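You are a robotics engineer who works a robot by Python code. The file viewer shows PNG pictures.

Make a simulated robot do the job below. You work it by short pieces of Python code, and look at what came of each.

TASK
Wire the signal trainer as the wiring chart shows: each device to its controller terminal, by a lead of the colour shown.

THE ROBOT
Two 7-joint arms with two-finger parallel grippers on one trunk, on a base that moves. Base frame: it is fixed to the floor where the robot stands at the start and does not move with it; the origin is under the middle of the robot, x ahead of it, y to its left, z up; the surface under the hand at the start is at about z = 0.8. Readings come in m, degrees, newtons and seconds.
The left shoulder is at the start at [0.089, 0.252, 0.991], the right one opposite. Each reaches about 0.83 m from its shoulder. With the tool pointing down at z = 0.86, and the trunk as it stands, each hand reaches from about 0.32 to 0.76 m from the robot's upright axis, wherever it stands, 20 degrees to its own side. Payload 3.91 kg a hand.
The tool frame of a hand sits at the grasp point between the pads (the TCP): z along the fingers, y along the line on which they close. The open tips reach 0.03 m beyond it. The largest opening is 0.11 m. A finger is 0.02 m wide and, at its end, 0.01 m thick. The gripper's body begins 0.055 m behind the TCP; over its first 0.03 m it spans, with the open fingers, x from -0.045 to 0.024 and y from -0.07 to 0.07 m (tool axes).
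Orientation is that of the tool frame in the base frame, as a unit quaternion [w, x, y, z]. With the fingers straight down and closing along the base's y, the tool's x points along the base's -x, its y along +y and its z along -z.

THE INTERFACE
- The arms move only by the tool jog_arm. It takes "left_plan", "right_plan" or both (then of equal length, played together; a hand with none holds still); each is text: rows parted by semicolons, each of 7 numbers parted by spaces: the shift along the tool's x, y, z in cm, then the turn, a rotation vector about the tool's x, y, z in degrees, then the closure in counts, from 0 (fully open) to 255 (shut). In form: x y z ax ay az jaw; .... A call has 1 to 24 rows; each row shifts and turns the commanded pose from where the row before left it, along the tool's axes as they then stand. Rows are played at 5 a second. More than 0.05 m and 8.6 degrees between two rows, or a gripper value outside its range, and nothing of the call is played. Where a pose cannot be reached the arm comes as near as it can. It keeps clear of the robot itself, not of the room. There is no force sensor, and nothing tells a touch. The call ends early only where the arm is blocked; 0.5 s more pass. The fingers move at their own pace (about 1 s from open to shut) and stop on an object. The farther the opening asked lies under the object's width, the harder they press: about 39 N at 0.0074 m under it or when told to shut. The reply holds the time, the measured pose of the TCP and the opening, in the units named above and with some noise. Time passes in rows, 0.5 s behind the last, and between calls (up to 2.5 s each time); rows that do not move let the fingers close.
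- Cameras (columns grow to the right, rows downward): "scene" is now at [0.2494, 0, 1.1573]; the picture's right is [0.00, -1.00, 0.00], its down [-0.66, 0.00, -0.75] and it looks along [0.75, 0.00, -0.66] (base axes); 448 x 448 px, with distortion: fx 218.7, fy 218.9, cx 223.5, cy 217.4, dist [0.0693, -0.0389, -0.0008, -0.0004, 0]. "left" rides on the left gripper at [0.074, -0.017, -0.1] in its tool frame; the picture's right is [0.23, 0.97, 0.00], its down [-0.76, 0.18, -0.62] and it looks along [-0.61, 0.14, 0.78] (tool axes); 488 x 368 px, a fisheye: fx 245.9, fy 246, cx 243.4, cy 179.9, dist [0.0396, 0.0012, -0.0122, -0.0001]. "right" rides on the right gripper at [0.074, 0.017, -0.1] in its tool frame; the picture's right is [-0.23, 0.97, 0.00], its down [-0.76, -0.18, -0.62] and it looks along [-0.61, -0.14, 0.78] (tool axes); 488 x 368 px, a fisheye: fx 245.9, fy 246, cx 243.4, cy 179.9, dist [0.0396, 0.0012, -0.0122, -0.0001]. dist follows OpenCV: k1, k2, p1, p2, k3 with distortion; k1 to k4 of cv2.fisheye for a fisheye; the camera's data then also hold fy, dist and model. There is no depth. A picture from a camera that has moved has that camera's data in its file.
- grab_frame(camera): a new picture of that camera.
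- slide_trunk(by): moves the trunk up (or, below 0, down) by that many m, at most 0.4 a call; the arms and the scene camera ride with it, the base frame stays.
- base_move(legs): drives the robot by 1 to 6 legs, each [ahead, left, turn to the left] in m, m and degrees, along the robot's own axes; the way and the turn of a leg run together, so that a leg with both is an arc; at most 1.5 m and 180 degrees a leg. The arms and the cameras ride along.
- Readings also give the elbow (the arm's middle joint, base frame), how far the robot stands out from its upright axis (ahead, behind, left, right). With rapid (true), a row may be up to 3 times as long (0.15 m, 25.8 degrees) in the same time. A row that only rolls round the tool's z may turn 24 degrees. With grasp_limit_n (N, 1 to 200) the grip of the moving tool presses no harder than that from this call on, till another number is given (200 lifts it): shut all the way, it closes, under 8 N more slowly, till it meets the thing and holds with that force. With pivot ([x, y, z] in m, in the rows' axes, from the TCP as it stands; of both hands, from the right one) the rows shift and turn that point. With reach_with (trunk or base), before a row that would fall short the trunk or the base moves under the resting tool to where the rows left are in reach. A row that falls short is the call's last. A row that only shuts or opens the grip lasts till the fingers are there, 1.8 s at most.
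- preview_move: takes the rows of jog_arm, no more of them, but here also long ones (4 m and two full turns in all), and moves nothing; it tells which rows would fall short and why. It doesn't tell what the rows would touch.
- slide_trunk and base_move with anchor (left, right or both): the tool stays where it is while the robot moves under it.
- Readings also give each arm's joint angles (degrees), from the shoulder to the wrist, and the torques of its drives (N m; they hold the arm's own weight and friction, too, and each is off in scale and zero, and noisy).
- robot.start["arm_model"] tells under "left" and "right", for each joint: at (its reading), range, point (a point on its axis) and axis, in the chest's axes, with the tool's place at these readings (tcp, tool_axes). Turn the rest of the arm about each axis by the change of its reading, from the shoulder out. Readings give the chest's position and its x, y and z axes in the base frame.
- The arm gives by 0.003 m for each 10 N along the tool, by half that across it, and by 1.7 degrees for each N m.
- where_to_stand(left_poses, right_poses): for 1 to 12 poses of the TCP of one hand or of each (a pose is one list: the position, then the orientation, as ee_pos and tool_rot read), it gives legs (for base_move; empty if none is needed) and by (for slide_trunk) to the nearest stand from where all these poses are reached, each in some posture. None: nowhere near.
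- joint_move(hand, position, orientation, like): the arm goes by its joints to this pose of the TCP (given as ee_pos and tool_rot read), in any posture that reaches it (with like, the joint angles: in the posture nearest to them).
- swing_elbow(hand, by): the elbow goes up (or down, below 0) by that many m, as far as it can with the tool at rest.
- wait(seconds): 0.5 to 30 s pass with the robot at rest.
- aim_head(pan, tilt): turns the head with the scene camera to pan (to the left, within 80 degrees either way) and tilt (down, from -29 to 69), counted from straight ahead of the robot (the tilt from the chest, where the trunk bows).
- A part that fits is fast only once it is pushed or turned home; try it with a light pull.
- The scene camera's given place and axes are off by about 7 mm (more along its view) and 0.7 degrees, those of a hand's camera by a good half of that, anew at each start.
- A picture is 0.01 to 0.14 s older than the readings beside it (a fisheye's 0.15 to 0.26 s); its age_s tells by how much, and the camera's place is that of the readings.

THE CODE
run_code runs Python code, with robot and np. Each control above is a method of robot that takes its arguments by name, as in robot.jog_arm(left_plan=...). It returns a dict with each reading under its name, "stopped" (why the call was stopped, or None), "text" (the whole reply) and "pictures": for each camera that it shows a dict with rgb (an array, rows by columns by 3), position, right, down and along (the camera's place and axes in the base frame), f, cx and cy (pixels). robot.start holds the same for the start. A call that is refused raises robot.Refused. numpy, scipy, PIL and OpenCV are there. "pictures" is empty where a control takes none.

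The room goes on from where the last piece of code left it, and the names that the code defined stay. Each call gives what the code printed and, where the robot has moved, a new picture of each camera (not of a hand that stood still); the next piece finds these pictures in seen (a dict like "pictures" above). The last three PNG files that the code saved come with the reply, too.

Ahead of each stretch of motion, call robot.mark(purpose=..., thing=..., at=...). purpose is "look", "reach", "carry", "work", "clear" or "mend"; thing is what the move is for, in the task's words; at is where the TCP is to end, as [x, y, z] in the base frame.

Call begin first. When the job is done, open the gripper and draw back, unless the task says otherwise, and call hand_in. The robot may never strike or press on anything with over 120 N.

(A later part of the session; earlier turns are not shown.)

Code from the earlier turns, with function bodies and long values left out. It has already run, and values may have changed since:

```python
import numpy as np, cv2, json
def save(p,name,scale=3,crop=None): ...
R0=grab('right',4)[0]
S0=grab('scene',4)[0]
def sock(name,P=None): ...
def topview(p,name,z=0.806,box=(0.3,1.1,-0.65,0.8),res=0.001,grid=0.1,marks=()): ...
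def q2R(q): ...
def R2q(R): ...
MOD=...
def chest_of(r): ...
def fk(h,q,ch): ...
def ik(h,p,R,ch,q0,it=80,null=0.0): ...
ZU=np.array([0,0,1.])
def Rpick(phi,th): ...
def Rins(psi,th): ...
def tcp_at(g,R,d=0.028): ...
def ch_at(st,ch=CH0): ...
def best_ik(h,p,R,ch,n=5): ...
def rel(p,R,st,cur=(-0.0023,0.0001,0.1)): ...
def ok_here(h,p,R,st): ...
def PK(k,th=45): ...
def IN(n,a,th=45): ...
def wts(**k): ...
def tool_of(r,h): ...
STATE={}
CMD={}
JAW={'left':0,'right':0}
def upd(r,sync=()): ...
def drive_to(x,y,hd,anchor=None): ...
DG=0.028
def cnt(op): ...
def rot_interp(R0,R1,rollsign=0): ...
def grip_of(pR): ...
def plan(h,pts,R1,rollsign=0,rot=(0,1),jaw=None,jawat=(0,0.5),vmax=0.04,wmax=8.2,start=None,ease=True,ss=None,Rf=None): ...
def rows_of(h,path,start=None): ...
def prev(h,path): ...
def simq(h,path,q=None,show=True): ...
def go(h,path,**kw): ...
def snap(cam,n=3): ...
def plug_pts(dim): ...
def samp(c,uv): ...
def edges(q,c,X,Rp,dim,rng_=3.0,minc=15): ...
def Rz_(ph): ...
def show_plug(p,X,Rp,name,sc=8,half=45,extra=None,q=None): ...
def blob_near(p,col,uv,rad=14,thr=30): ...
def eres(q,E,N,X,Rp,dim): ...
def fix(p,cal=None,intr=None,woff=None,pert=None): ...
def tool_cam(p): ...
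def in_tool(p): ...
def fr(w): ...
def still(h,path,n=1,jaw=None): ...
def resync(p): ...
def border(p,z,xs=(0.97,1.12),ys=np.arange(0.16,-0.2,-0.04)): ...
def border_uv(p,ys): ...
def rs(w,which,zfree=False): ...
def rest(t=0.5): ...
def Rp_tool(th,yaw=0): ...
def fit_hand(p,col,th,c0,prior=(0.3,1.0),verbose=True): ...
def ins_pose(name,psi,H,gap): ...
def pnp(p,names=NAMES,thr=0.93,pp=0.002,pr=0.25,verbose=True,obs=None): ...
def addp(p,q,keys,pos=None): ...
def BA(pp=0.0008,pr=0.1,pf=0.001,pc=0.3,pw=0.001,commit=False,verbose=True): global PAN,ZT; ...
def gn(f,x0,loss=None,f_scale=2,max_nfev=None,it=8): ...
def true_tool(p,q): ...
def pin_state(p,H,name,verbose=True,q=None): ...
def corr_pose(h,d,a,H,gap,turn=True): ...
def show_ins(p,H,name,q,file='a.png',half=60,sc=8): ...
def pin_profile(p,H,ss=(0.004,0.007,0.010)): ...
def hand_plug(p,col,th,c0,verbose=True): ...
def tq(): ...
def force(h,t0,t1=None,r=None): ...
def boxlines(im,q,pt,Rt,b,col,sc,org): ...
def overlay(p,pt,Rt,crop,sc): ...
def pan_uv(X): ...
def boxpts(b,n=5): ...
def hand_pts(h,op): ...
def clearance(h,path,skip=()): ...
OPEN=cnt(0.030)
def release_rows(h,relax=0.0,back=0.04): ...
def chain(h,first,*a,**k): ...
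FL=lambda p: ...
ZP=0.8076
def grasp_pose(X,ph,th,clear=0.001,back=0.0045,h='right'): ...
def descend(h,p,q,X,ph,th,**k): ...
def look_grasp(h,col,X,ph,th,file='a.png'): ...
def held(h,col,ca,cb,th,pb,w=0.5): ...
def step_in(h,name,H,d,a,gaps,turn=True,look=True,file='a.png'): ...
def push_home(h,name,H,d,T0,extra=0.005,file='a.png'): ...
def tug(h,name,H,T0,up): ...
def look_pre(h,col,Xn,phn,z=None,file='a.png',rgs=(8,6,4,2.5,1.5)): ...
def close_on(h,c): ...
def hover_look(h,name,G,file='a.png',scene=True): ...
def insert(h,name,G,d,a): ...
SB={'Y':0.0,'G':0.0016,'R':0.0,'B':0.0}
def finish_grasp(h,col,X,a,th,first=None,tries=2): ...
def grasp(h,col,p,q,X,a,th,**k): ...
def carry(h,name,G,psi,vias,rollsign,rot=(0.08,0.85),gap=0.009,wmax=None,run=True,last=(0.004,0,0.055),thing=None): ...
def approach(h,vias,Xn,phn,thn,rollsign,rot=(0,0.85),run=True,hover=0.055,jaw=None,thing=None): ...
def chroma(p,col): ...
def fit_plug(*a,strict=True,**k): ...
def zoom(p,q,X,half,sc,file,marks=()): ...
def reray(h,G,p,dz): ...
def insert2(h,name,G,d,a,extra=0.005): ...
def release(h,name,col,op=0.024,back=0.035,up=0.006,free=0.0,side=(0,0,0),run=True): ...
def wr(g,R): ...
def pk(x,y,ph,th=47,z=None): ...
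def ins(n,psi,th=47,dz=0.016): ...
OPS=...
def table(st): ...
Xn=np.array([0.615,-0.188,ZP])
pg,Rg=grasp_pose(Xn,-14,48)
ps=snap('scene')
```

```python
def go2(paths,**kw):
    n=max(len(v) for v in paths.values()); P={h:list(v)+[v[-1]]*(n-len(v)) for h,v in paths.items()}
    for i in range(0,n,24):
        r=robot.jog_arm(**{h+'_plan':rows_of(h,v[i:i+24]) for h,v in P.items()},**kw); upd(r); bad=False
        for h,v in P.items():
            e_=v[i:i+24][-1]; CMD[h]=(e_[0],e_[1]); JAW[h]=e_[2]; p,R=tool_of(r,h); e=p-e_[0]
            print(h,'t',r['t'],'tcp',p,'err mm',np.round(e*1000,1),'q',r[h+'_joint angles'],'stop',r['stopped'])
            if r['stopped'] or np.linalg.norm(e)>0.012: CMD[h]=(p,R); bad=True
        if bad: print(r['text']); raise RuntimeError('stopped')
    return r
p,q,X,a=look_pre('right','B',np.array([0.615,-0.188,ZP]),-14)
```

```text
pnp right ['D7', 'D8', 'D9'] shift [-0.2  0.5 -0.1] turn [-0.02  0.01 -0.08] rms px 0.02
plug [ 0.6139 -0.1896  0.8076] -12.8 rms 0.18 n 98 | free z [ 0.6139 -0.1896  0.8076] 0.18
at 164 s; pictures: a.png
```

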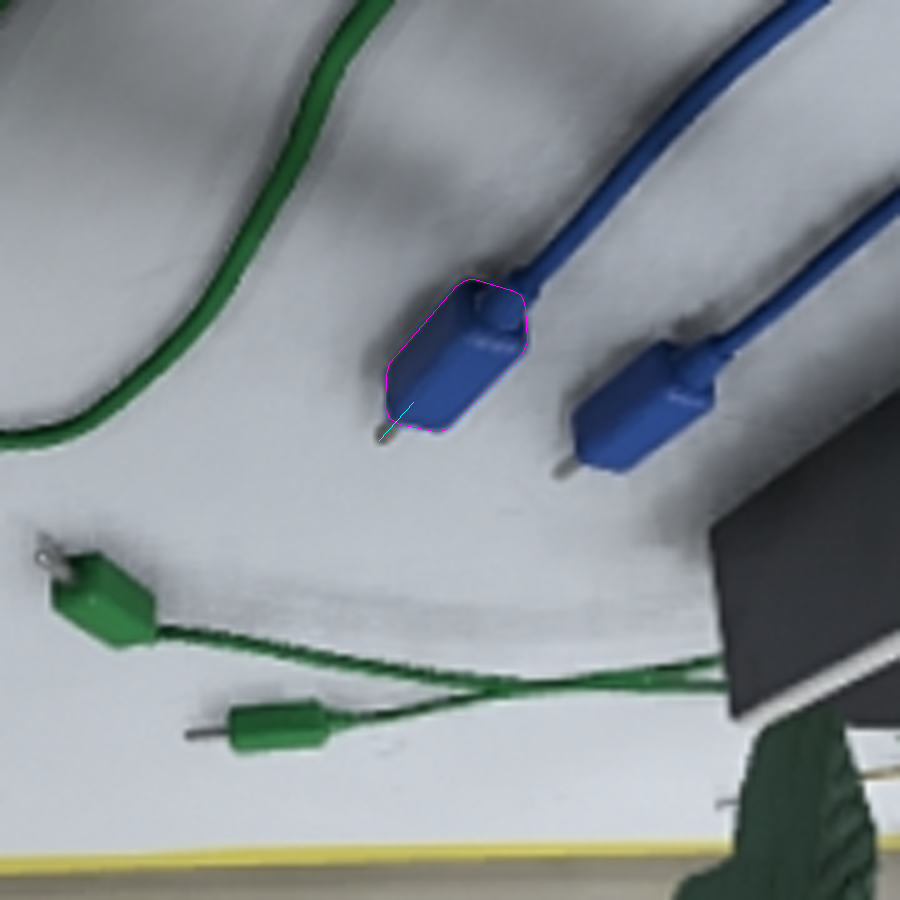

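```python
Xn=X.copy(); phn=a; thn=47
def plan_app(h,vias,Xn,phn,thn,rollsign,rot=(0,0.85),hover=0.055,jaw=None,top=0.06):
    pg,Rg=grasp_pose(Xn,phn,thn,h=h); g=grip_of((pg,Rg)); jaw=OPEN if jaw is None else jaw
    for w in(8.2,9,10,11,12):
        pa=plan(h,list(vias)+([g+[0,0,hover+top]] if top else [])+[g+[0,0,hover]],Rg,rollsign=rollsign,rot=rot,jaw=jaw,wmax=w,vmax=0.04*w/8.2)
        if len(pa)<=24: break
    t=prev(h,pa+[(pg,Rg,jaw)]); clearance(h,pa+[(pg,Rg,jaw)]); print('roll',round(rot_interp(CMD[h][1],Rg,rollsign)[1]),'w',w,'end q',simq(h,pa,show=False)[0].round())
    return pa,pg,w
pa,pg,w=plan_app('right',[[0.585,-0.178,0.915]],Xn,phn,thn,+1,top=0,rot=(0,0.9))
Rl=Rpick(-110,62); pl=plan('left',[[0.42,0.47,1.06]],Rl,jaw=OPEN); prev('left',pl); simq('left',pl)
```

```text
preview 23 rows: every row is in reach
clear mm: finger-table 1@22, body-box 23@22, body-table 39@22
roll 223 w 11 end q [   2.  122.   33.  136. -121.   74.  105.]
preview 9 rows: every row is in reach
   5 [ 154.   47.  -81.   83.  129. -115.   90.] 0.0058 elbow [0.19 0.56 1.11]
   8 [ 158.   49.  -95.   68.  134. -115.   90.] 0.0202 elbow [0.18 0.56 1.12]
at 164 s; pictures: scene
```

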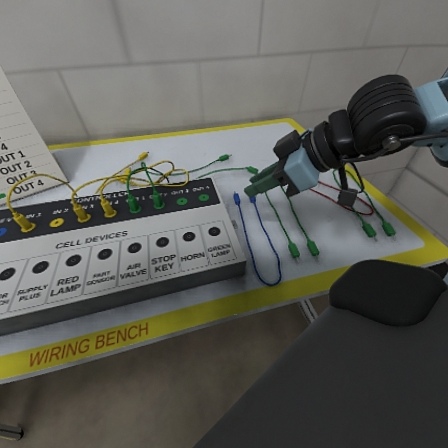

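```python
Rl=Rpick(-115,66); pl=plan('left',[[0.42,0.47,1.06]],Rl,jaw=OPEN,vmax=0.018,wmax=4); t=prev('left',pl); print(simq('left',pl,show=False))
if 'every row' in t:
    robot.mark(purpose='reach',thing='blue lead',at=FL(pg)); go2({'right':pa,'left':pl},rapid=True); rest()
    p,q,X,a=look_pre('right','B',Xn,phn)
```

```text
preview 15 rows: every row is in reach
(array([ 160.8387,   47.2678,  -99.1952,   68.6861,  132.5201, -115.    ,   83.7712]), np.float64(0.019420359317182476))
right t 168.8 tcp [ 0.5973 -0.1848  0.882 ] err mm [ 0.3  1.2 -3.4] q [2.1, 122.8, 31.1, 136.1, -121.5, 72.5, 106.9] stop None
left t 168.8 tcp [0.4271 0.4809 1.0853] err mm [ 2.3  0.6 -0.3] q [166.6, 45.9, -110.4, 68.0, 137.1, -115.6, 79.3] stop None
pnp right ['D4', 'D5', 'D6', 'C8', 'C9'] shift [-1.3 -0.8 -0.3] turn [ 0.08 -0.    0.  ] rms px 0.04
plug [ 0.6146 -0.1888  0.8076] -12.8 rms 0.17 n 110 | free z [ 0.615  -0.1887  0.806 ] 0.14
at 169 s; pictures: scene, right, left, a.png
```

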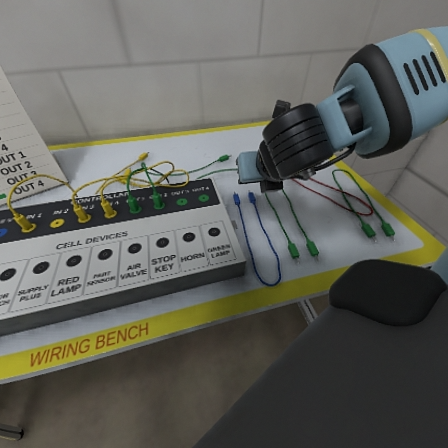

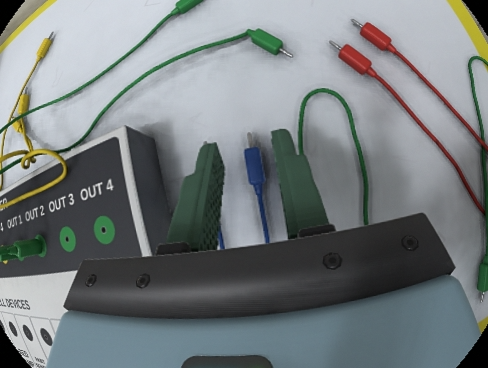

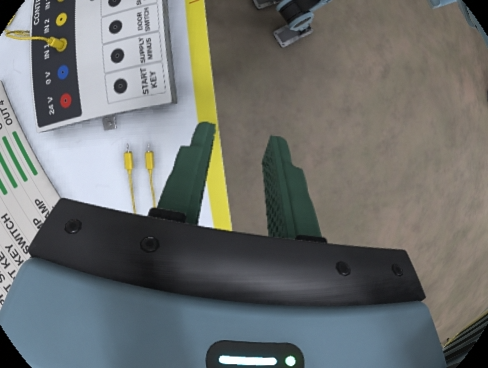

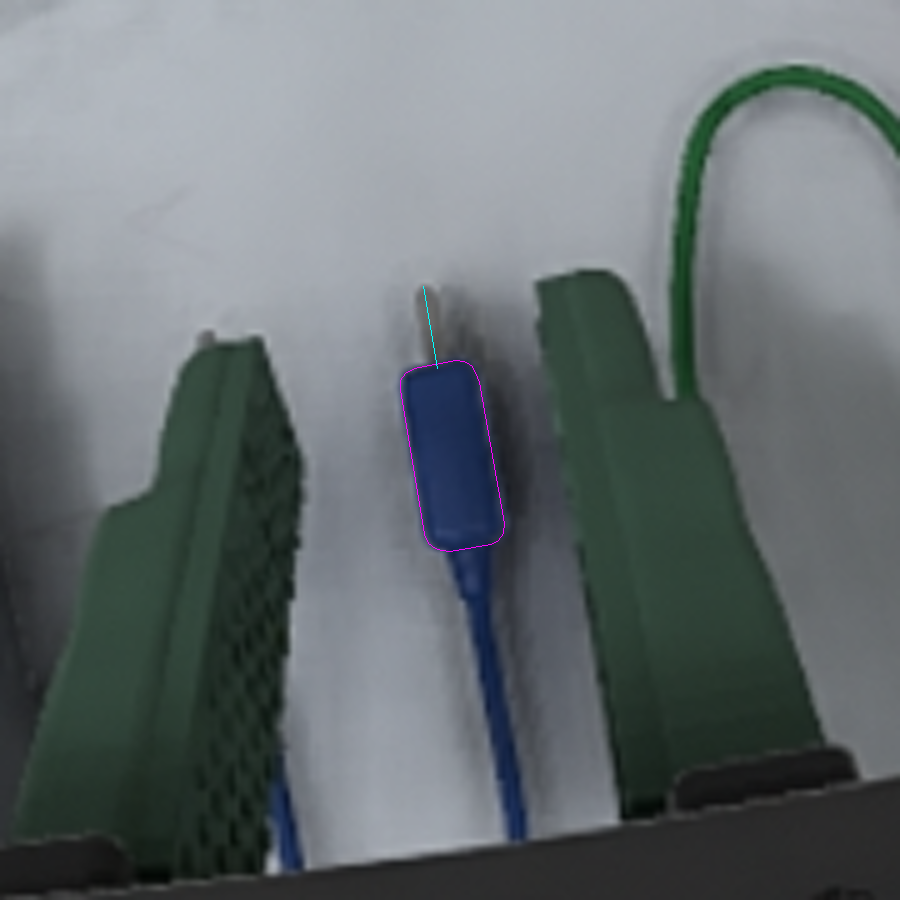

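```python
VIEW={'blue_pre':(p,q)}; SB['B']=0.0008
G=grasp('right','B',p,q,X,a,thn); print(None if G is None else (G['H'][0],G['th']))
```

```text
clear mm: finger-table 1@0, body-box 22@0, body-table 39@0
t 170.6 tcp [ 0.5991 -0.186   0.8316] err mm [ 0.9 -2.3 -2. ] deg [-0.1 -0.2  0.1] open 0.0306 q [-6.8, 124.6, 29.8, 135.7, -130.5, 71.2, 113.8] stop None
pnp right ['C8', 'C9'] shift [-0.1 -0.2 -0.9] turn [-0.07  0.01  0.05] rms px 0.01
plug in tool (along,across,up mm): by height [ 16.8   1.2 -25. ] by size [ 17.    1.3 -25.8] rms 0.17 0.14 th 47.0 yaw -0.1
finger tip above the support mm 4.0
behind face 4.1, above support 3.2, across 1.2 mm
t 171.5 tcp [ 0.5993 -0.184   0.8309] err mm [ 1.2 -1.3 -0.7] deg [-0.1  0.   0.2] open 0.0306 q [-7.3, 124.8, 29.9, 135.6, -130.9, 71.2, 114.2] stop None
pnp right ['C8', 'C9'] shift [ 0.2 -0.1 -0.2] turn [-0.02 -0.    0.01] rms px 0.0
plug in tool (along,across,up mm): by height [ 16.6   0.1 -22.6] by size [ 16.8   0.3 -23.6] rms 0.25 0.21 th 47.0 yaw 0.1
finger tip above the support mm 1.8
behind face 3.9, above support 0.9, across 0.2 mm
t 172.8 tcp [ 0.5991 -0.1841  0.831 ] err mm [ 1.  -1.4 -0.6] deg [-0.1  0.   0.2] open 0.0117 q [-7.3, 124.8, 29.9, 135.6, -130.8, 71.2, 114.2] stop None
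hand rose mm 0.03 opening 0.0117
in hand: along, across, up, yaw [-0.04  0.47  0.01 -0.04] n 93 rms 0.23
(array([-0.0034, -0.0003,  0.0279]), np.float64(47.00941190026577))
at 173 s; pictures: scene, right, a.png
```

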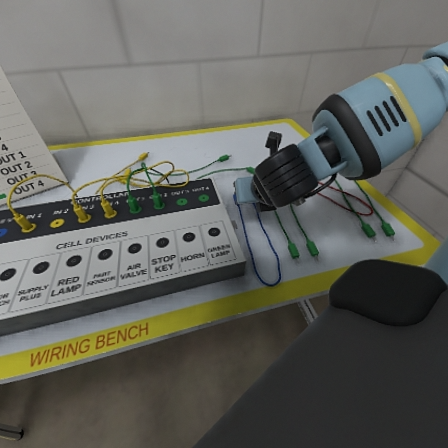

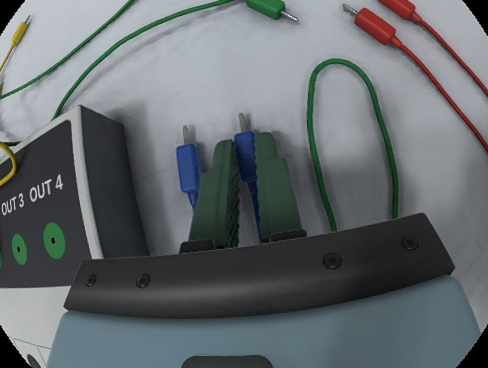

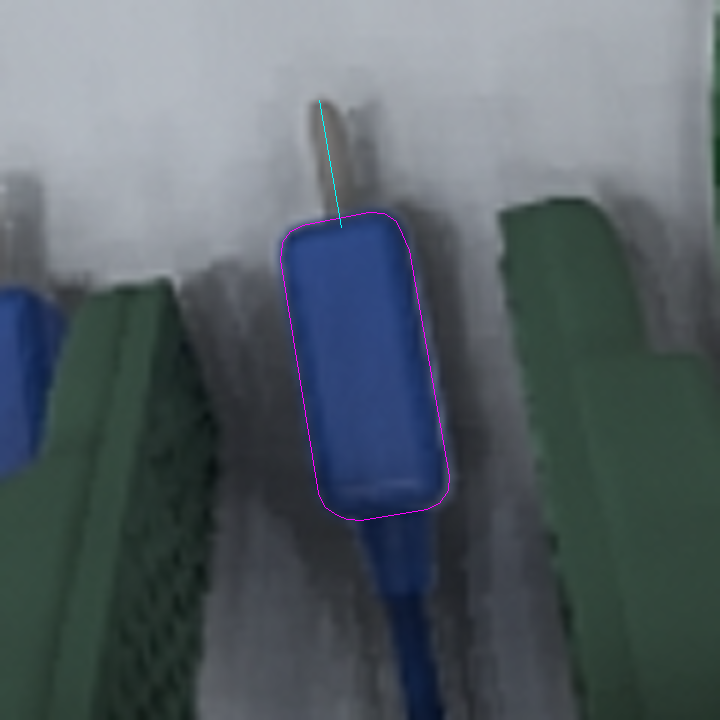

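```python
def plan_auto(h,pts,R1,ws=(8.2,9,10,11,12),**k):
    for w in ws:
        pa=plan(h,pts,R1,wmax=w,vmax=0.04*w/8.2 if w>8.3 else 0.04,**k)
        if len(pa)<=24: break
    return pa,w
g0=grip_of(CMD['right']); Rt_=Rins(40,58)
pa1,w1=plan_auto('right',[g0+[-0.005,0,0.06],[0.575,-0.15,1.08],[0.55,-0.04,1.23],[0.555,0.08,1.26]],Rt_,rollsign=-1,rot=(0.08,0.95))
pi_,Ri=ins_pose('C1',12,G['H'],0.009); g1=grip_of((pi_,Ri))
pa2=plan('right',[[0.58,0.2,1.21],[0.63,0.285,1.07],g1+[0,0,0.06],g1],Ri,start=pa1[-1][:2],rot=(0,0.8))
print(w1,len(pa1),len(pa2)); prev('right',pa1); pe,Re_=ins_pose('C1',12,G['H'],-0.02); prev('right',pa1+pa2+[(pe,Re_,255)]); simq('right',pa1+pa2); clearance('right',pa1+pa2+[(pe+ZU*0.006,Re_,cnt(0.021))])
```

```text
11 23 14
preview 23 rows: every row is in reach
preview 38 rows: right hand would fall short: row 12, 13, 14, 15, 16, 17, 18, 19 (row 12: joint 2 at its end (1 is at the shoulder); short by 0.014 m and 0.0 degrees; another posture of the arm reaches the last pose; with reach_with the robot looks for a place from which the rows are in reach)
   5 [  24.  119.   32.  135. -102.   70.   42.] 0.0 elbow [ 0.32 -0.46  1.16]
   11 [ 33. 122.  45. 123. -78.  70. -36.] 0.0 elbow [ 0.29 -0.46  1.18]
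   17 [  23.  133.   65.  106.  -68.   69. -102.] 0.0 elbow [ 0.31 -0.4   1.23]
   23 [   7.  147.   80.   93.  -75.   66. -133.] 0.0249 elbow [ 0.36 -0.31  1.25]
   29 [ -15.  147.   86.   88. -101.   78. -102.] 0.2667 elbow [ 0.45 -0.29  1.17]
   35 [ -42.  147.   84.   92. -125.   90.  -81.] 0.3592 elbow [ 0.5  -0.27  1.05]
   36 [ -44.  147.   85.   93. -127.   91.  -80.] 0.3613 elbow [ 0.5  -0.27  1.04]
clear mm: finger-box 4@37, finger-plug 7@37, finger-table 28@0, cam-box 29@37, body-box 35@0
at 173 s; pictures: scene
```

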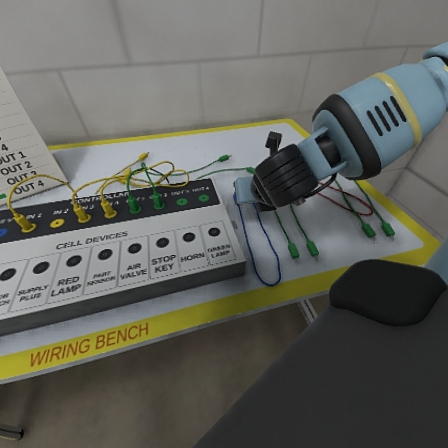

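```python
ch=chest_of(STATE); qn=np.array(STATE['right_joint angles'])
pl1=plan('right',[g0+[-0.003,0,0.05],g0+[-0.01,0.005,0.12]],CMD['right'][1]); q1,_=simq('right',pl1,show=False); print(q1.round())
def jline(h,qa,qb,n=10):
    out=[]
    for s in np.linspace(0,1,n+1):
        pp,RR,P,A=fk(h,qa+(qb-qa)*s,ch); out.append((pp,RR,255)); print('  %.1f'%s,'grip',grip_of((pp,RR)).round(3),'z',RR[:,2].round(2),'x',RR[:,0].round(2),'elbow',P[3].round(2))
    return out
for gt,Rt_ in [([0.555,0.06,1.26],Rins(40,58))]:
    pt=tcp_at(gt,Rt_)
    for q0 in ([150,50,-80,100,-70,70,-130],[120,40,-50,100,-100,70,-130],[100,30,-30,100,-120,70,-130]):
        q2,e,P=ik('right',pt,Rt_,ch,q0,80,0.0); print(q2.round(),e); jline('right',q1,q2,8)
```

```text
[  10.  123.   38.  134. -108.   78.   99.]
[ 170.   36.  -74.   97.  -88.   83. -134.] 0.00018946680517336643
  0.0 grip [ 0.607 -0.182  0.931] z [ 0.66 -0.15 -0.73] x [ 0.71 -0.16  0.68] elbow [ 0.36 -0.43  1.16]
  0.1 grip [ 0.622 -0.261  0.973] z [ 0.67 -0.16 -0.72] x [0.73 0.01 0.68] elbow [ 0.3  -0.48  1.12]
  0.2 grip [ 0.629 -0.303  0.986] z [ 0.68 -0.06 -0.73] x [0.72 0.23 0.65] elbow [ 0.28 -0.51  1.07]
  0.4 grip [ 0.644 -0.297  0.991] z [ 0.69  0.13 -0.72] x [0.57 0.52 0.64] elbow [ 0.3  -0.52  1.01]
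  0.5 grip [ 0.664 -0.247  1.011] z [ 0.67  0.33 -0.66] x [0.19 0.79 0.59] elbow [ 0.34 -0.49  0.97]
  0.6 grip [ 0.673 -0.168  1.059] z [ 0.63  0.5  -0.59] x [-0.34  0.86  0.37] elbow [ 0.4  -0.46  0.98]
  0.8 grip [ 0.656 -0.079  1.126] z [ 0.57  0.6  -0.55] x [-0.76  0.65 -0.07] elbow [ 0.44 -0.41  1.03]
  0.9 grip [0.613 0.001 1.197] z [ 0.57  0.62 -0.55] x [-0.78  0.2  -0.59] elbow [ 0.45 -0.36  1.11]
  1.0 grip [0.555 0.06  1.26 ] z [ 0.65  0.55 -0.53] x [-0.41 -0.34 -0.85] elbow [ 0.42 -0.31  1.2 ]
[ 155.   29.  -52.   97. -101.   98. -135.] 1.8466702770420123e-06
  0.0 grip [ 0.607 -0.182  0.931] z [ 0.66 -0.15 -0.73] x [ 0.71 -0.16  0.68] elbow [ 0.36 -0.43  1.16]
  0.1 grip [ 0.624 -0.262  0.978] z [ 0.69 -0.18 -0.71] x [0.72 0.02 0.69] elbow [ 0.31 -0.48  1.12]
  0.2 grip [ 0.631 -0.311  0.994] z [ 0.69 -0.1  -0.71] x [0.71 0.24 0.66] elbow [ 0.29 -0.51  1.06]
  0.4 grip [ 0.645 -0.315  0.997] z [ 0.7   0.05 -0.71] x [0.59 0.53 0.62] elbow [ 0.3  -0.51  1.  ]
  0.5 grip [ 0.666 -0.275  1.011] z [ 0.7   0.24 -0.67] x [0.25 0.8  0.54] elbow [ 0.35 -0.49  0.96]
  0.6 grip [ 0.68  -0.201  1.051] z [ 0.67  0.41 -0.62] x [-0.25  0.91  0.33] elbow [ 0.41 -0.45  0.95]
  0.8 grip [ 0.67  -0.109  1.117] z [ 0.62  0.53 -0.57] x [-0.69  0.71 -0.09] elbow [ 0.46 -0.39  0.99]
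  0.9 grip [ 0.626 -0.018  1.193] z [ 0.6   0.58 -0.55] x [-0.77  0.24 -0.59] elbow [ 0.48 -0.33  1.06]
  1.0 grip [0.555 0.06  1.26 ] z [ 0.65  0.55 -0.53] x [-0.41 -0.34 -0.85] elbow [ 0.46 -0.27  1.15]
[ 147.   22.  -38.   97. -111.  109. -139.] 0.00013610767057231743
  0.0 grip [ 0.607 -0.182  0.931] z [ 0.66 -0.15 -0.73] x [ 0.71 -0.16  0.68] elbow [ 0.36 -0.43  1.16]
  0.1 grip [ 0.626 -0.265  0.982] z [ 0.7  -0.19 -0.69] x [0.71 0.02 0.71] elbow [ 0.31 -0.48  1.12]
  0.2 grip [ 0.633 -0.319  0.999] z [ 0.71 -0.13 -0.7 ] x [0.7  0.24 0.67] elbow [ 0.29 -0.51  1.05]
  0.4 grip [ 0.646 -0.329  0.999] z [ 0.71  0.   -0.7 ] x [0.6  0.53 0.61] elbow [ 0.31 -0.51  0.98]
  0.5 grip [ 0.668 -0.293  1.008] z [ 0.71  0.18 -0.68] x [0.29 0.81 0.52] elbow [ 0.35 -0.48  0.94]
  0.6 grip [ 0.685 -0.22   1.043] z [ 0.69  0.36 -0.63] x [-0.2   0.93  0.31] elbow [ 0.41 -0.43  0.93]
  0.8 grip [ 0.678 -0.125  1.108] z [ 0.65  0.49 -0.58] x [-0.66  0.75 -0.1 ] elbow [ 0.47 -0.37  0.97]
  0.9 grip [ 0.635 -0.028  1.188] z [ 0.62  0.56 -0.55] x [-0.76  0.26 -0.59] elbow [ 0.5  -0.29  1.04]
  1.0 grip [0.555 0.06  1.26 ] z [ 0.65  0.54 -0.53] x [-0.41 -0.34 -0.85] elbow [ 0.49 -0.23  1.13]
at 173 s; pictures: none, as the robot has not moved
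```

```python
gt=np.array([0.56,-0.01,1.2]); Rt_=Rins(42,55); pt=tcp_at(gt,Rt_,DG)
q2,e,P=ik('right',pt,Rt_,ch,[150,40,-62,105,-90,80,-135],80,0.0); print(q2.round(),e); pj=jline('right',q1,q2,8); clearance('right',pj)
pa2=plan('right',[[0.56,0.09,1.25],[0.58,0.2,1.21],[0.63,0.285,1.07],g1+[0,0,0.06],g1],Ri,start=(pt,Rt_),rot=(0.2,0.85)); print(len(pa2),simq('right',pa2,q=q2))
def jmove(h,p,R,like):
    r=robot.joint_move(hand=h,position=[float(x) for x in p],orientation=[float(x) for x in R2q(R)],like=[float(x) for x in like]); upd(r); CMD[h]=(np.array(p),R)
    pp,RR=tool_of(r,h); print('t',r['t'],'err mm',((pp-p)*1e3).round(1),'q',r[h+'_joint angles'],r['stopped'])
    if r['stopped'] or np.linalg.norm(pp-p)>0.012: CMD[h]=(pp,RR); print(r['text']); raise RuntimeError('stopped')
    return r
print(R2q(q2R(STATE['right_tool_rot'])),STATE['right_tool_rot'])
```

```text
[ 156.   48.  -61.  109.  -89.   89. -138.] 6.002418587626176e-05
  0.0 grip [ 0.607 -0.182  0.931] z [ 0.66 -0.15 -0.73] x [ 0.71 -0.16  0.68] elbow [ 0.36 -0.43  1.16]
  0.1 grip [ 0.616 -0.252  0.971] z [ 0.67 -0.17 -0.72] x [0.74 0.07 0.67] elbow [ 0.31 -0.48  1.13]
  0.2 grip [ 0.617 -0.293  0.987] z [ 0.68 -0.1  -0.73] x [0.71 0.33 0.62] elbow [ 0.28 -0.51  1.08]
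  0.4 grip [ 0.622 -0.297  0.993] z [ 0.68  0.04 -0.73] x [0.55 0.63 0.55] elbow [ 0.28 -0.52  1.03]
  0.5 grip [ 0.633 -0.266  1.006] z [ 0.68  0.22 -0.7 ] x [0.18 0.87 0.45] elbow [ 0.31 -0.51  0.99]
  0.6 grip [ 0.64  -0.209  1.038] z [ 0.66  0.39 -0.65] x [-0.32  0.92  0.23] elbow [ 0.36 -0.48  0.98]
  0.8 grip [ 0.633 -0.139  1.087] z [ 0.62  0.51 -0.6 ] x [-0.72  0.67 -0.17] elbow [ 0.41 -0.45  1.  ]
  0.9 grip [ 0.605 -0.069  1.145] z [ 0.59  0.56 -0.58] x [-0.77  0.18 -0.61] elbow [ 0.44 -0.41  1.05]
  1.0 grip [ 0.56 -0.01  1.2 ] z [ 0.61  0.55 -0.57] x [-0.43 -0.38 -0.82] elbow [ 0.44 -0.36  1.13]
clear mm: 
   5 [ 158.   14.  -65.   82. -104.   93. -130.] 0.0 elbow [ 0.46 -0.18  1.18]
   11 [ 149.   -6.  -84.   65. -115.   85. -111.] 0.0 elbow [ 0.45 -0.06  1.12]
   16 [ 137.  -10.  -99.   64. -122.   77.  -96.] 0.0 elbow [ 0.46 -0.03  1.05]
17 (array([ 137.3437,   -9.9092,  -98.5209,   64.0937, -122.3161,   77.1756,  -95.9969]), np.float64(3.6355622915440885e-07))
[np.float64(0.043007591509911375), np.float64(0.9251633057364659), np.float64(-0.10201800776769678), np.float64(0.36306408646739147)] [0.043, 0.925, -0.102, 0.363]
at 173 s; pictures: none, as the robot has not moved
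```

```python
robot.mark(purpose='carry',thing='blue plug to 0 V',at=FL(pi_))
go('right',pl1); jmove('right',pt,Rt_,q2)
pa2=plan('right',[[0.56,0.09,1.25],[0.58,0.2,1.21],[0.63,0.285,1.07],g1+[0,0,0.06],g1],Ri,rot=(0.2,0.85)); prev('right',pa2+[(pe,Re_,255)])
ps=snap('scene'); save(ps,'s.png',2)
```

```text
t 174.7 tcp [ 0.588  -0.1801  0.9524] err mm [-0.1 -2.4  0.8] deg [-0.1  0.   0.2] open 0.0117 q [11.7, 123.6, 35.8, 134.7, -107.7, 76.3, 98.6] stop None
Traceback (most recent call last):
  File "code100", line 2, in <module>
    go('right',pl1); jmove('right',pt,Rt_,q2)
                     ~~~~~^^^^^^^^^^^^^^^^^^^
  File "code99", line 5, in jmove
    r=robot.joint_move(hand=h,position=[float(x) for x in p],orientation=[float(x) for x in R2q(R)],like=[float(x) for x in like]); upd(r); CMD[h]=(np.array(p),R)
Refused: it found no way there; nothing moved
at 175 s; pictures: scene, right
```

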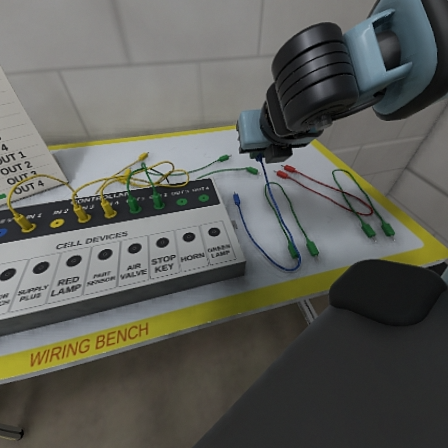

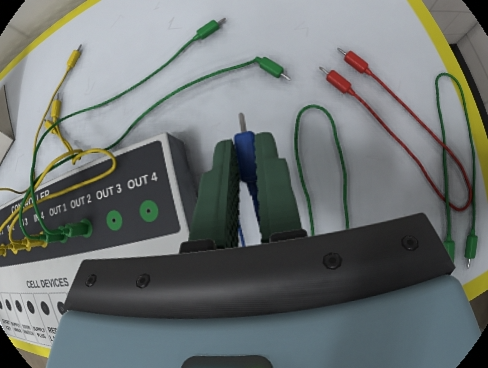

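```python
rest(); pv=snap('right'); qv,_=pnp(pv); VIEW['blue_up']=(pv,qv)
q1=np.array(STATE['right_joint angles']); ch=chest_of(STATE)
fr_,roll=rot_interp(CMD['right'][1],Rt_,-1); print(roll)
cands=[]
for gt,Rc,q0 in [([0.57,-0.06,1.15],Rins(50,52),[120,60,-40,110,-95,80,-140]),([0.58,-0.10,1.10],Rins(55,50),[100,70,-30,120,-95,70,-140])]:
    p_=tcp_at(gt,Rc,DG); q2,e,P=ik('right',p_,Rc,ch,q0,80,0.0); print(q2.round(),e); jline('right',q1,q2,8); cands.append((p_,Rc,q2))
```

```text
pnp right ['D1', 'D2', 'D3', 'D4', 'C8', 'C9'] shift [ 0.  -0.1 -0.5] turn [0.13 0.02 0.06] rms px 0.02
-217.73805392424032
[ 134.   53.  -40.  113.  -87.   94. -151.] 2.0494197554817928e-06
  0.0 grip [ 0.607 -0.185  0.93 ] z [ 0.66 -0.15 -0.73] x [ 0.71 -0.16  0.68] elbow [ 0.35 -0.43  1.16]
  0.1 grip [ 0.613 -0.245  0.967] z [ 0.67 -0.17 -0.72] x [0.74 0.13 0.66] elbow [ 0.31 -0.47  1.14]
  0.2 grip [ 0.612 -0.284  0.985] z [ 0.67 -0.12 -0.73] x [0.7  0.43 0.57] elbow [ 0.28 -0.5   1.09]
  0.4 grip [ 0.613 -0.295  0.992] z [ 0.67  0.   -0.74] x [0.51 0.73 0.46] elbow [ 0.28 -0.52  1.04]
  0.5 grip [ 0.618 -0.279  1.001] z [ 0.66  0.16 -0.73] x [0.13 0.94 0.32] elbow [ 0.3  -0.51  1.  ]
  0.6 grip [ 0.623 -0.239  1.02 ] z [ 0.64  0.32 -0.7 ] x [-0.36  0.93  0.09] elbow [ 0.34 -0.5   0.97]
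  0.8 grip [ 0.621 -0.183  1.054] z [ 0.6   0.46 -0.65] x [-0.75  0.62 -0.25] elbow [ 0.38 -0.47  0.97]
  0.9 grip [ 0.604 -0.121  1.1  ] z [ 0.55  0.56 -0.62] x [-0.78  0.08 -0.62] elbow [ 0.43 -0.43  1.  ]
  1.0 grip [ 0.57 -0.06  1.15] z [ 0.51  0.6  -0.62] x [-0.4  -0.47 -0.79] elbow [ 0.45 -0.39  1.05]
[ 120.   60.  -31.  115.  -83.   92. -163.] 1.642915671042663e-05
  0.0 grip [ 0.607 -0.185  0.93 ] z [ 0.66 -0.15 -0.73] x [ 0.71 -0.16  0.68] elbow [ 0.35 -0.43  1.16]
  0.1 grip [ 0.611 -0.239  0.962] z [ 0.66 -0.17 -0.73] x [0.75 0.17 0.64] elbow [ 0.31 -0.47  1.14]
  0.2 grip [ 0.609 -0.275  0.978] z [ 0.65 -0.12 -0.75] x [0.69 0.51 0.52] elbow [ 0.29 -0.5   1.1 ]
  0.4 grip [ 0.607 -0.289  0.985] z [ 0.64 -0.02 -0.76] x [0.46 0.8  0.37] elbow [ 0.28 -0.51  1.06]
  0.5 grip [ 0.608 -0.28   0.991] z [ 0.63  0.13 -0.76] x [0.06 0.98 0.21] elbow [ 0.29 -0.52  1.02]
  0.6 grip [ 0.611 -0.251  1.003] z [ 0.61  0.28 -0.74] x [-0.43  0.9  -0.01] elbow [ 0.32 -0.51  0.98]
  0.8 grip [ 0.611 -0.207  1.025] z [ 0.57  0.43 -0.7 ] x [-0.79  0.54 -0.31] elbow [ 0.35 -0.49  0.97]
  0.9 grip [ 0.602 -0.155  1.059] z [ 0.51  0.55 -0.66] x [-0.79 -0.01 -0.62] elbow [ 0.4  -0.46  0.97]
  1.0 grip [ 0.58 -0.1   1.1 ] z [ 0.44  0.63 -0.64] x [-0.37 -0.53 -0.77] elbow [ 0.43 -0.42  1.  ]
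at 176 s; pictures: scene
```

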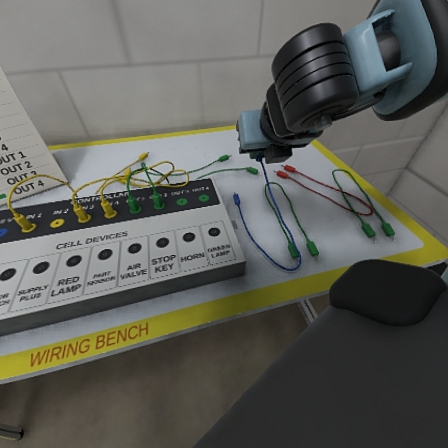

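```python
done=False
for p_,Rc,q2 in cands:
    try:
        jmove('right',p_,Rc,q2); done=True; break
    except robot.Refused as ex: print('refused',ex)
if done:
    rest(); ps=snap('scene'); save(ps,'s.png',2)
```

```text
t 182.0 err mm [-0.6 -0.8 -0.5] q [35.5, 130.1, 34.6, 112.8, -46.7, 46.5, -171.8] None
at 183 s; pictures: scene, right, s.png
```

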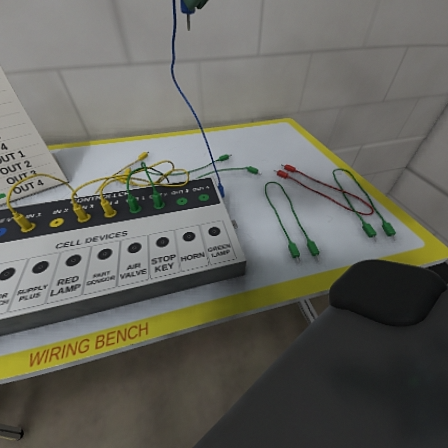

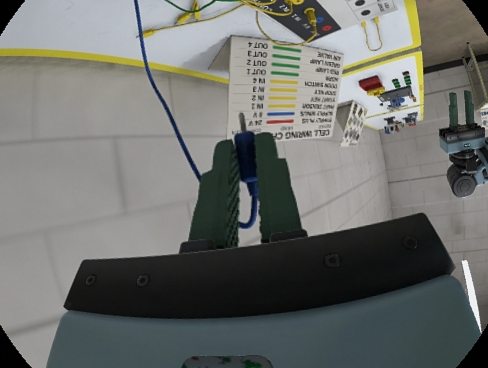

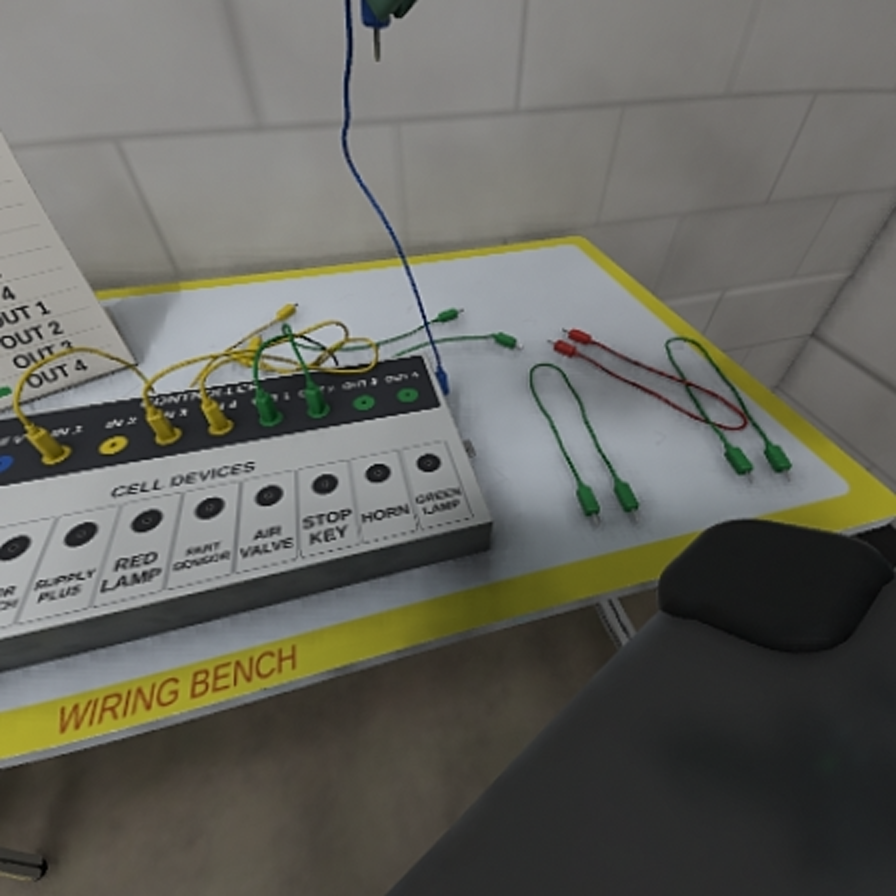

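```python
q1=np.array(STATE['right_joint angles']); ch=chest_of(STATE); pS,RS,P,A=fk('right',q1,ch); print(np.round(P,3)); 
def jdev(h,qa,qb,n=12):
    F=[fk(h,qa+(qb-qa)*s,ch) for s in np.linspace(0,1,n+1)]; T=np.array([f[0] for f in F]); L=T[0]+np.outer(np.linspace(0,1,n+1),T[-1]-T[0])
    return np.linalg.norm(T-L,axis=1).max(), min(T[0,2],T[-1,2])-T[:,2].min()
res=[]
for gt in ([0.57,-0.06,1.15],[0.56,-0.02,1.17],[0.56,0.03,1.18],[0.56,-0.08,1.10],[0.55,-0.05,1.10]):
  for psi,th in((50,52),(70,55),(70,70),(85,70),(50,70)):
    Rc=Rins(psi,th); p_=tcp_at(gt,Rc,DG)
    for q0 in ([165,55,-80,110,-60,70,-150],[135,55,-40,110,-85,85,-150],[100,55,-15,110,-100,100,-150],[70,60,10,110,-110,100,-150]):
        q2,e,P=ik('right',p_,Rc,ch,q0,60,0.0)
        if e<1e-3 and q2[1]<88: dv,sk=jdev('right',q1,q2); res.append((round(dv,3),round(sk,3),gt,psi,th,q2.round()))
res.sort(key=lambda r:r[0]+2*max(0,r[1]-0.03))
for r in res[:14]: print(r)
print([r for r in res if r[2]==[0.57,-0.06,1.15] and r[3]==50 and r[4]==52])
```

```text
[[ 0.161 -0.135  0.992]
 [ 0.181 -0.203  0.992]
 [ 0.202 -0.276  1.056]
 [ 0.274 -0.429  1.219]
 [ 0.343 -0.362  1.255]
 [ 0.46  -0.192  1.284]
 [ 0.488 -0.159  1.25 ]]
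(np.float64(0.123), np.float64(0.016), [0.56, -0.08, 1.1], 50, 70, array([  96.,   53.,   -5.,  133., -101.,   85., -153.]))
(np.float64(0.125), np.float64(0.004), [0.56, -0.08, 1.1], 50, 70, array([ 114.,   76.,  -34.,  133.,  -93.,   61., -150.]))
(np.float64(0.125), np.float64(0.018), [0.56, -0.08, 1.1], 50, 70, array([  96.,   51.,   -4.,  133., -102.,   88., -153.]))
(np.float64(0.135), np.float64(0.011), [0.55, -0.05, 1.1], 70, 70, array([  95.,   48.,   -5.,  124.,  -86.,   82., -171.]))
(np.float64(0.138), np.float64(0.013), [0.55, -0.05, 1.1], 70, 70, array([  95.,   45.,   -3.,  124.,  -88.,   85., -171.]))
(np.float64(0.139), np.float64(0.01), [0.55, -0.05, 1.1], 50, 70, array([ 118.,   69.,  -37.,  135.,  -99.,   65., -143.]))
(np.float64(0.139), np.float64(0.025), [0.55, -0.05, 1.1], 50, 70, array([ 101.,   49.,  -11.,  135., -105.,   88., -147.]))
(np.float64(0.14), np.float64(0.026), [0.55, -0.05, 1.1], 50, 70, array([ 101.,   48.,  -10.,  135., -106.,   89., -148.]))
(np.float64(0.153), np.float64(0.026), [0.57, -0.06, 1.15], 50, 70, array([ 125.,   64.,  -37.,  125.,  -94.,   71., -149.]))
(np.float64(0.153), np.float64(0.015), [0.56, -0.08, 1.1], 50, 52, array([ 129.,   63.,  -41.,  122.,  -85.,   86., -151.]))
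(np.float64(0.153), np.float64(0.015), [0.56, -0.08, 1.1], 70, 55, array([ 107.,   46.,  -10.,  114.,  -83.,  101., -172.]))
(np.float64(0.155), np.float64(0.026), [0.56, -0.08, 1.1], 50, 52, array([ 114.,   48.,  -17.,  122.,  -94.,  105., -151.]))
(np.float64(0.155), np.float64(0.026), [0.56, -0.08, 1.1], 50, 52, array([ 113.,   47.,  -16.,  122.,  -94.,  106., -151.]))
(np.float64(0.158), np.float64(0.008), [0.55, -0.05, 1.1], 70, 55, array([ 122.,   61.,  -37.,  117.,  -74.,   80., -172.]))
[(np.float64(0.19), np.float64(0.032), [0.57, -0.06, 1.15], 50, 52, array([ 168.,   63.,  -83.,  113.,  -74.,   73., -155.])), (np.float64(0.18), np.float64(0.039), [0.57, -0.06, 1.15], 50, 52, array([ 137.,   54.,  -43.,  113.,  -86.,   92., -151.])), (np.float64(0.184), np.float64(0.05), [0.57, -0.06, 1.15], 50, 52, array([ 125.,   41.,  -22.,  113.,  -96.,  109., -152.])), (np.float64(0.185), np.float64(0.051), [0.57, -0.06, 1.15], 50, 52, array([ 124.,   40.,  -21.,  113.,  -97.,  110., -152.]))]
at 183 s; pictures: none, as the robot has not moved
```

```python
gt=np.array([0.56,-0.07,1.1]); Rc=Rins(52,70); p_=tcp_at(gt,Rc,DG); q2,e,P=ik('right',p_,Rc,ch,[110,66,-26,133,-96,70,-151],60,0.0); print(q2.round(),e,jdev('right',q1,q2)); pj=jline('right',q1,q2,8); clearance('right',pj)
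try: jmove('right',p_,Rc,q2)
except robot.Refused as ex: print('refused',ex)
```

```text
[ 106.   69.  -24.  132.  -94.   66. -151.] 7.0557203667876945e-06 (np.float64(0.12448960564387485), np.float64(0.007279438167597796))
  0.0 grip [ 0.571 -0.061  1.15 ] z [ 0.51  0.6  -0.62] x [-0.4  -0.47 -0.79] elbow [ 0.27 -0.43  1.22]
  0.1 grip [ 0.576 -0.119  1.151] z [ 0.58  0.58 -0.57] x [-0.42 -0.4  -0.82] elbow [ 0.26 -0.47  1.18]
  0.2 grip [ 0.579 -0.161  1.142] z [ 0.62  0.57 -0.53] x [-0.43 -0.33 -0.84] elbow [ 0.25 -0.49  1.14]
  0.4 grip [ 0.58  -0.185  1.127] z [ 0.64  0.58 -0.5 ] x [-0.43 -0.27 -0.86] elbow [ 0.25 -0.51  1.1 ]
  0.5 grip [ 0.581 -0.19   1.111] z [ 0.65  0.6  -0.47] x [-0.42 -0.23 -0.88] elbow [ 0.26 -0.52  1.06]
  0.6 grip [ 0.582 -0.178  1.098] z [ 0.64  0.63 -0.43] x [-0.4  -0.21 -0.89] elbow [ 0.29 -0.52  1.02]
  0.8 grip [ 0.58  -0.152  1.092] z [ 0.62  0.67 -0.4 ] x [-0.36 -0.21 -0.91] elbow [ 0.32 -0.51  0.99]
  0.9 grip [ 0.574 -0.114  1.093] z [ 0.6   0.71 -0.37] x [-0.3  -0.24 -0.93] elbow [ 0.35 -0.49  0.98]
  1.0 grip [ 0.56 -0.07  1.1 ] z [ 0.58  0.74 -0.34] x [-0.21 -0.27 -0.94] elbow [ 0.39 -0.46  0.97]
clear mm: 
t 184.0 err mm [-0.5 -0.7 -1.9] q [47.1, 116.4, 16.4, 132.2, -71.6, 22.8, -159.4] None
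at 184 s; pictures: scene, right
```

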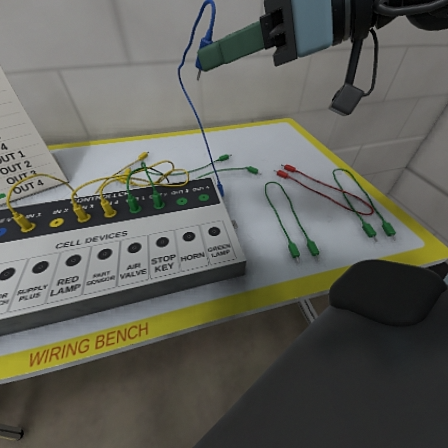

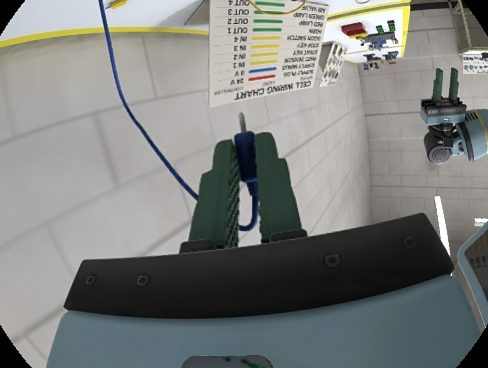

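```python
q1=np.array(STATE['right_joint angles']); ch=chest_of(STATE); print(STATE['right_elbow'],MOD['right']['rg'].tolist())
def selfmotion(h,q,p,R,n=40,step=6):
    out=[]
    for sg in(1,-1):
        qq=np.array(q,float); last=None; L=[]
        for k in range(n):
            pp,RR,P,A=fk(h,qq,ch); J=np.vstack([np.cross(A,pp-P).T,0.2*A.T]); v=np.linalg.svd(J)[2][-1]
            if last is None: v=v*np.sign(v[0])*sg
            elif v@last<0: v=-v
            last=v; q2,e,P=ik(h,p,R,ch,qq+v*step,15,0)
            if e>1e-3 or np.linalg.norm(q2-qq)<step*0.3: break
            qq=q2; L.append((qq.copy(),P[3].copy()))
        out=(L[::-1]+[(np.array(q),fk(h,np.array(q),ch)[2][3])]) if sg==1 else out+L
    return out
for qq,E in selfmotion('right',q1,*CMD['right'],step=12)[::2]: print(qq.round(),E.round(2))
print()
for qq,E in selfmotion('right',q2,*CMD['right'],step=12)[::2]: print(qq.round(),E.round(2))
```

```text
[0.26, -0.4852, 1.1492] [[-66.0, 170.0], [-23.0, 147.0], [-147.0, 147.0], [2.0, 144.0], [-164.0, 164.0], [-115.0, 115.0], [-172.0, 172.0]]
[  51.  125.    9.  132.  -58.   14. -171.] [ 0.24 -0.47  1.19]
[  47.  116.   16.  132.  -72.   23. -159.] [ 0.26 -0.49  1.15]
[  38.  108.   30.  132.  -80.   32. -153.] [ 0.29 -0.5   1.11]
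[  24.  103.   47.  132.  -84.   38. -152.] [ 0.31 -0.5   1.08]
[   8.  101.   64.  132.  -86.   43. -151.] [ 0.32 -0.5   1.06]
[  -8.  100.   82.  132.  -87.   46. -151.] [ 0.33 -0.49  1.05]
[ -24.  100.   99.  132.  -88.   49. -151.] [ 0.34 -0.49  1.04]
[ -40.  101.  116.  132.  -90.   52. -151.] [ 0.35 -0.49  1.03]
[ -56.  103.  134.  132.  -91.   57. -151.] [ 0.36 -0.48  1.01]
[ -66.  106.  146.  132.  -93.   61. -151.] [ 0.38 -0.47  0.99]

[ 170.   80.  -96.  132.  -87.   46. -151.] [ 0.33 -0.49  1.05]
[ 159.   80.  -84.  132.  -88.   48. -151.] [ 0.34 -0.49  1.04]
[ 143.   79.  -67.  132.  -89.   52. -151.] [ 0.35 -0.49  1.03]
[ 127.   77.  -49.  132.  -91.   56. -151.] [ 0.36 -0.48  1.01]
[ 112.   73.  -32.  132.  -93.   62. -151.] [ 0.38 -0.47  0.99]
[ 101.   64.  -17.  132.  -96.   72. -152.] [ 0.41 -0.44  0.95]
[  97.   51.   -6.  132. -101.   86. -154.] [ 0.44 -0.39  0.91]
[  96.   36.    3.  132. -107.  102. -158.] [ 0.47 -0.32  0.88]
[  98.   23.    9.  132. -113.  115. -163.] [ 0.49 -0.25  0.87]
at 184 s; pictures: none, as the robot has not moved
```

```python
def segdev(h,qa,qb,n=16):
    T=np.array([fk(h,qa+(qb-qa)*s,ch)[0] for s in np.linspace(0,1,n+1)]); d=T[-1]-T[0]; t=np.clip((T-T[0])@d/(d@d),0,1)
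    return np.linalg.norm(T-T[0]-np.outer(t,d),axis=1).max().round(3), np.linalg.norm(T-T[0]-np.outer(np.linspace(0,1,n+1),d),axis=1).max().round(3),(min(T[0,2],T[-1,2])-T[:,2].min()).round(3)
cands=[]
for gt,psi,th in (([0.54,0.12,1.2],40,60),([0.54,0.16,1.2],40,60),([0.53,0.10,1.2],25,65),([0.55,0.2,1.18],45,60)):
    Rc=Rins(psi,th); p_=tcp_at(gt,Rc,DG); qn,e,P=ik('right',p_,Rc,ch,[155,25,-65,95,-100,85,-130],60,0.0); sm=selfmotion('right',qn,p_,Rc,step=12)
    qf,ef,_=ik('right',p_,Rc,ch,[10,140,80,95,-75,60,-135],100,0.0)
    print(gt,psi,th,'flipped err',round(ef,3))
    for qq,E in sm[::2]: print('   ',qq.round(),E.round(2),segdev('right',q1,qq))
    cands.append((p_,Rc,qn))
```

```text
[0.54, 0.12, 1.2] 40 60 flipped err 0.01
    [ 169.   32.  -80.  106.  -96.   75. -120.] [ 0.43 -0.29  1.2 ] (np.float64(0.096), np.float64(0.158), np.float64(0.0))
    [ 157.   28.  -65.  106. -103.   87. -122.] [ 0.46 -0.26  1.16] (np.float64(0.099), np.float64(0.167), np.float64(0.0))
    [ 146.   22.  -51.  106. -112.   99. -126.] [ 0.49 -0.22  1.12] (np.float64(0.103), np.float64(0.178), np.float64(0.0))
    [ 137.   14.  -39.  106. -122.  110. -132.] [ 0.5  -0.18  1.08] (np.float64(0.11), np.float64(0.188), np.float64(0.0))
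[0.54, 0.16, 1.2] 40 60 flipped err 0.065
    [ 169.   25.  -82.  101.  -97.   74. -119.] [ 0.43 -0.25  1.21] (np.float64(0.102), np.float64(0.175), np.float64(0.0))
    [ 157.   22.  -67.  101. -106.   86. -121.] [ 0.46 -0.23  1.17] (np.float64(0.106), np.float64(0.186), np.float64(0.0))
    [ 147.   17.  -53.  101. -115.   97. -125.] [ 0.49 -0.19  1.12] (np.float64(0.112), np.float64(0.198), np.float64(0.0))
    [ 138.    9.  -41.  101. -126.  108. -132.] [ 0.5  -0.14  1.08] (np.float64(0.12), np.float64(0.21), np.float64(0.002))
[0.53, 0.1, 1.2] 25 65 flipped err 0.031
    [ 169.   28.  -77.  112. -106.   91. -104.] [ 0.43 -0.27  1.2 ] (np.float64(0.088), np.float64(0.151), np.float64(0.0))
    [ 156.   24.  -63.  112. -114.  102. -108.] [ 0.47 -0.24  1.16] (np.float64(0.094), np.float64(0.162), np.float64(0.002))
    [ 146.   18.  -51.  112. -124.  113. -114.] [ 0.49 -0.2   1.12] (np.float64(0.1), np.float64(0.175), np.float64(0.011))
[0.55, 0.2, 1.18] 45 60 flipped err 0.099
    [ 170.   22.  -89.   98.  -96.   64. -121.] [ 0.43 -0.23  1.21] (np.float64(0.105), np.float64(0.184), np.float64(0.0))
    [ 159.   21.  -76.   98. -104.   74. -123.] [ 0.46 -0.22  1.17] (np.float64(0.109), np.float64(0.194), np.float64(0.0))
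    [ 148.   17.  -61.   98. -113.   86. -127.] [ 0.49 -0.19  1.13] (np.float64(0.115), np.float64(0.207), np.float64(0.0))
    [ 139.   10.  -48.   98. -123.   97. -133.] [ 0.5  -0.15  1.08] (np.float64(0.123), np.float64(0.219), np.float64(0.007))
    [ 131.    1.  -36.   98. -135.  107. -140.] [ 0.5  -0.1   1.04] (np.float64(0.134), np.float64(0.233), np.float64(0.015))
    [ 125.   -8.  -26.   98. -148.  114. -151.] [ 0.48 -0.05  1.01] (np.float64(0.148), np.float64(0.249), np.float64(0.02))
at 184 s; pictures: none, as the robot has not moved
```

```python
gt=[0.53,0.10,1.185]; Rc=Rins(25,65); p_=tcp_at(gt,Rc,DG); qn,e,P=ik('right',p_,Rc,ch,[162,26,-70,112,-110,96,-106],60,0.0); print(qn.round(),e,segdev('right',q1,qn),ik('right',p_,Rc,ch,[10,140,80,95,-75,60,-135],100,0.0)[1])
try:
    jmove('right',p_,Rc,qn); rest(); ps=snap('scene'); save(ps,'s.png',2)
except robot.Refused as ex: print('refused',ex)
```

```text
[ 161.   27.  -71.  114. -111.   96. -104.] 4.705802278901795e-07 (np.float64(0.087), np.float64(0.152), np.float64(0.004)) 0.027496284984743186
refused it found no way there; nothing moved
at 185 s; pictures: scene
```

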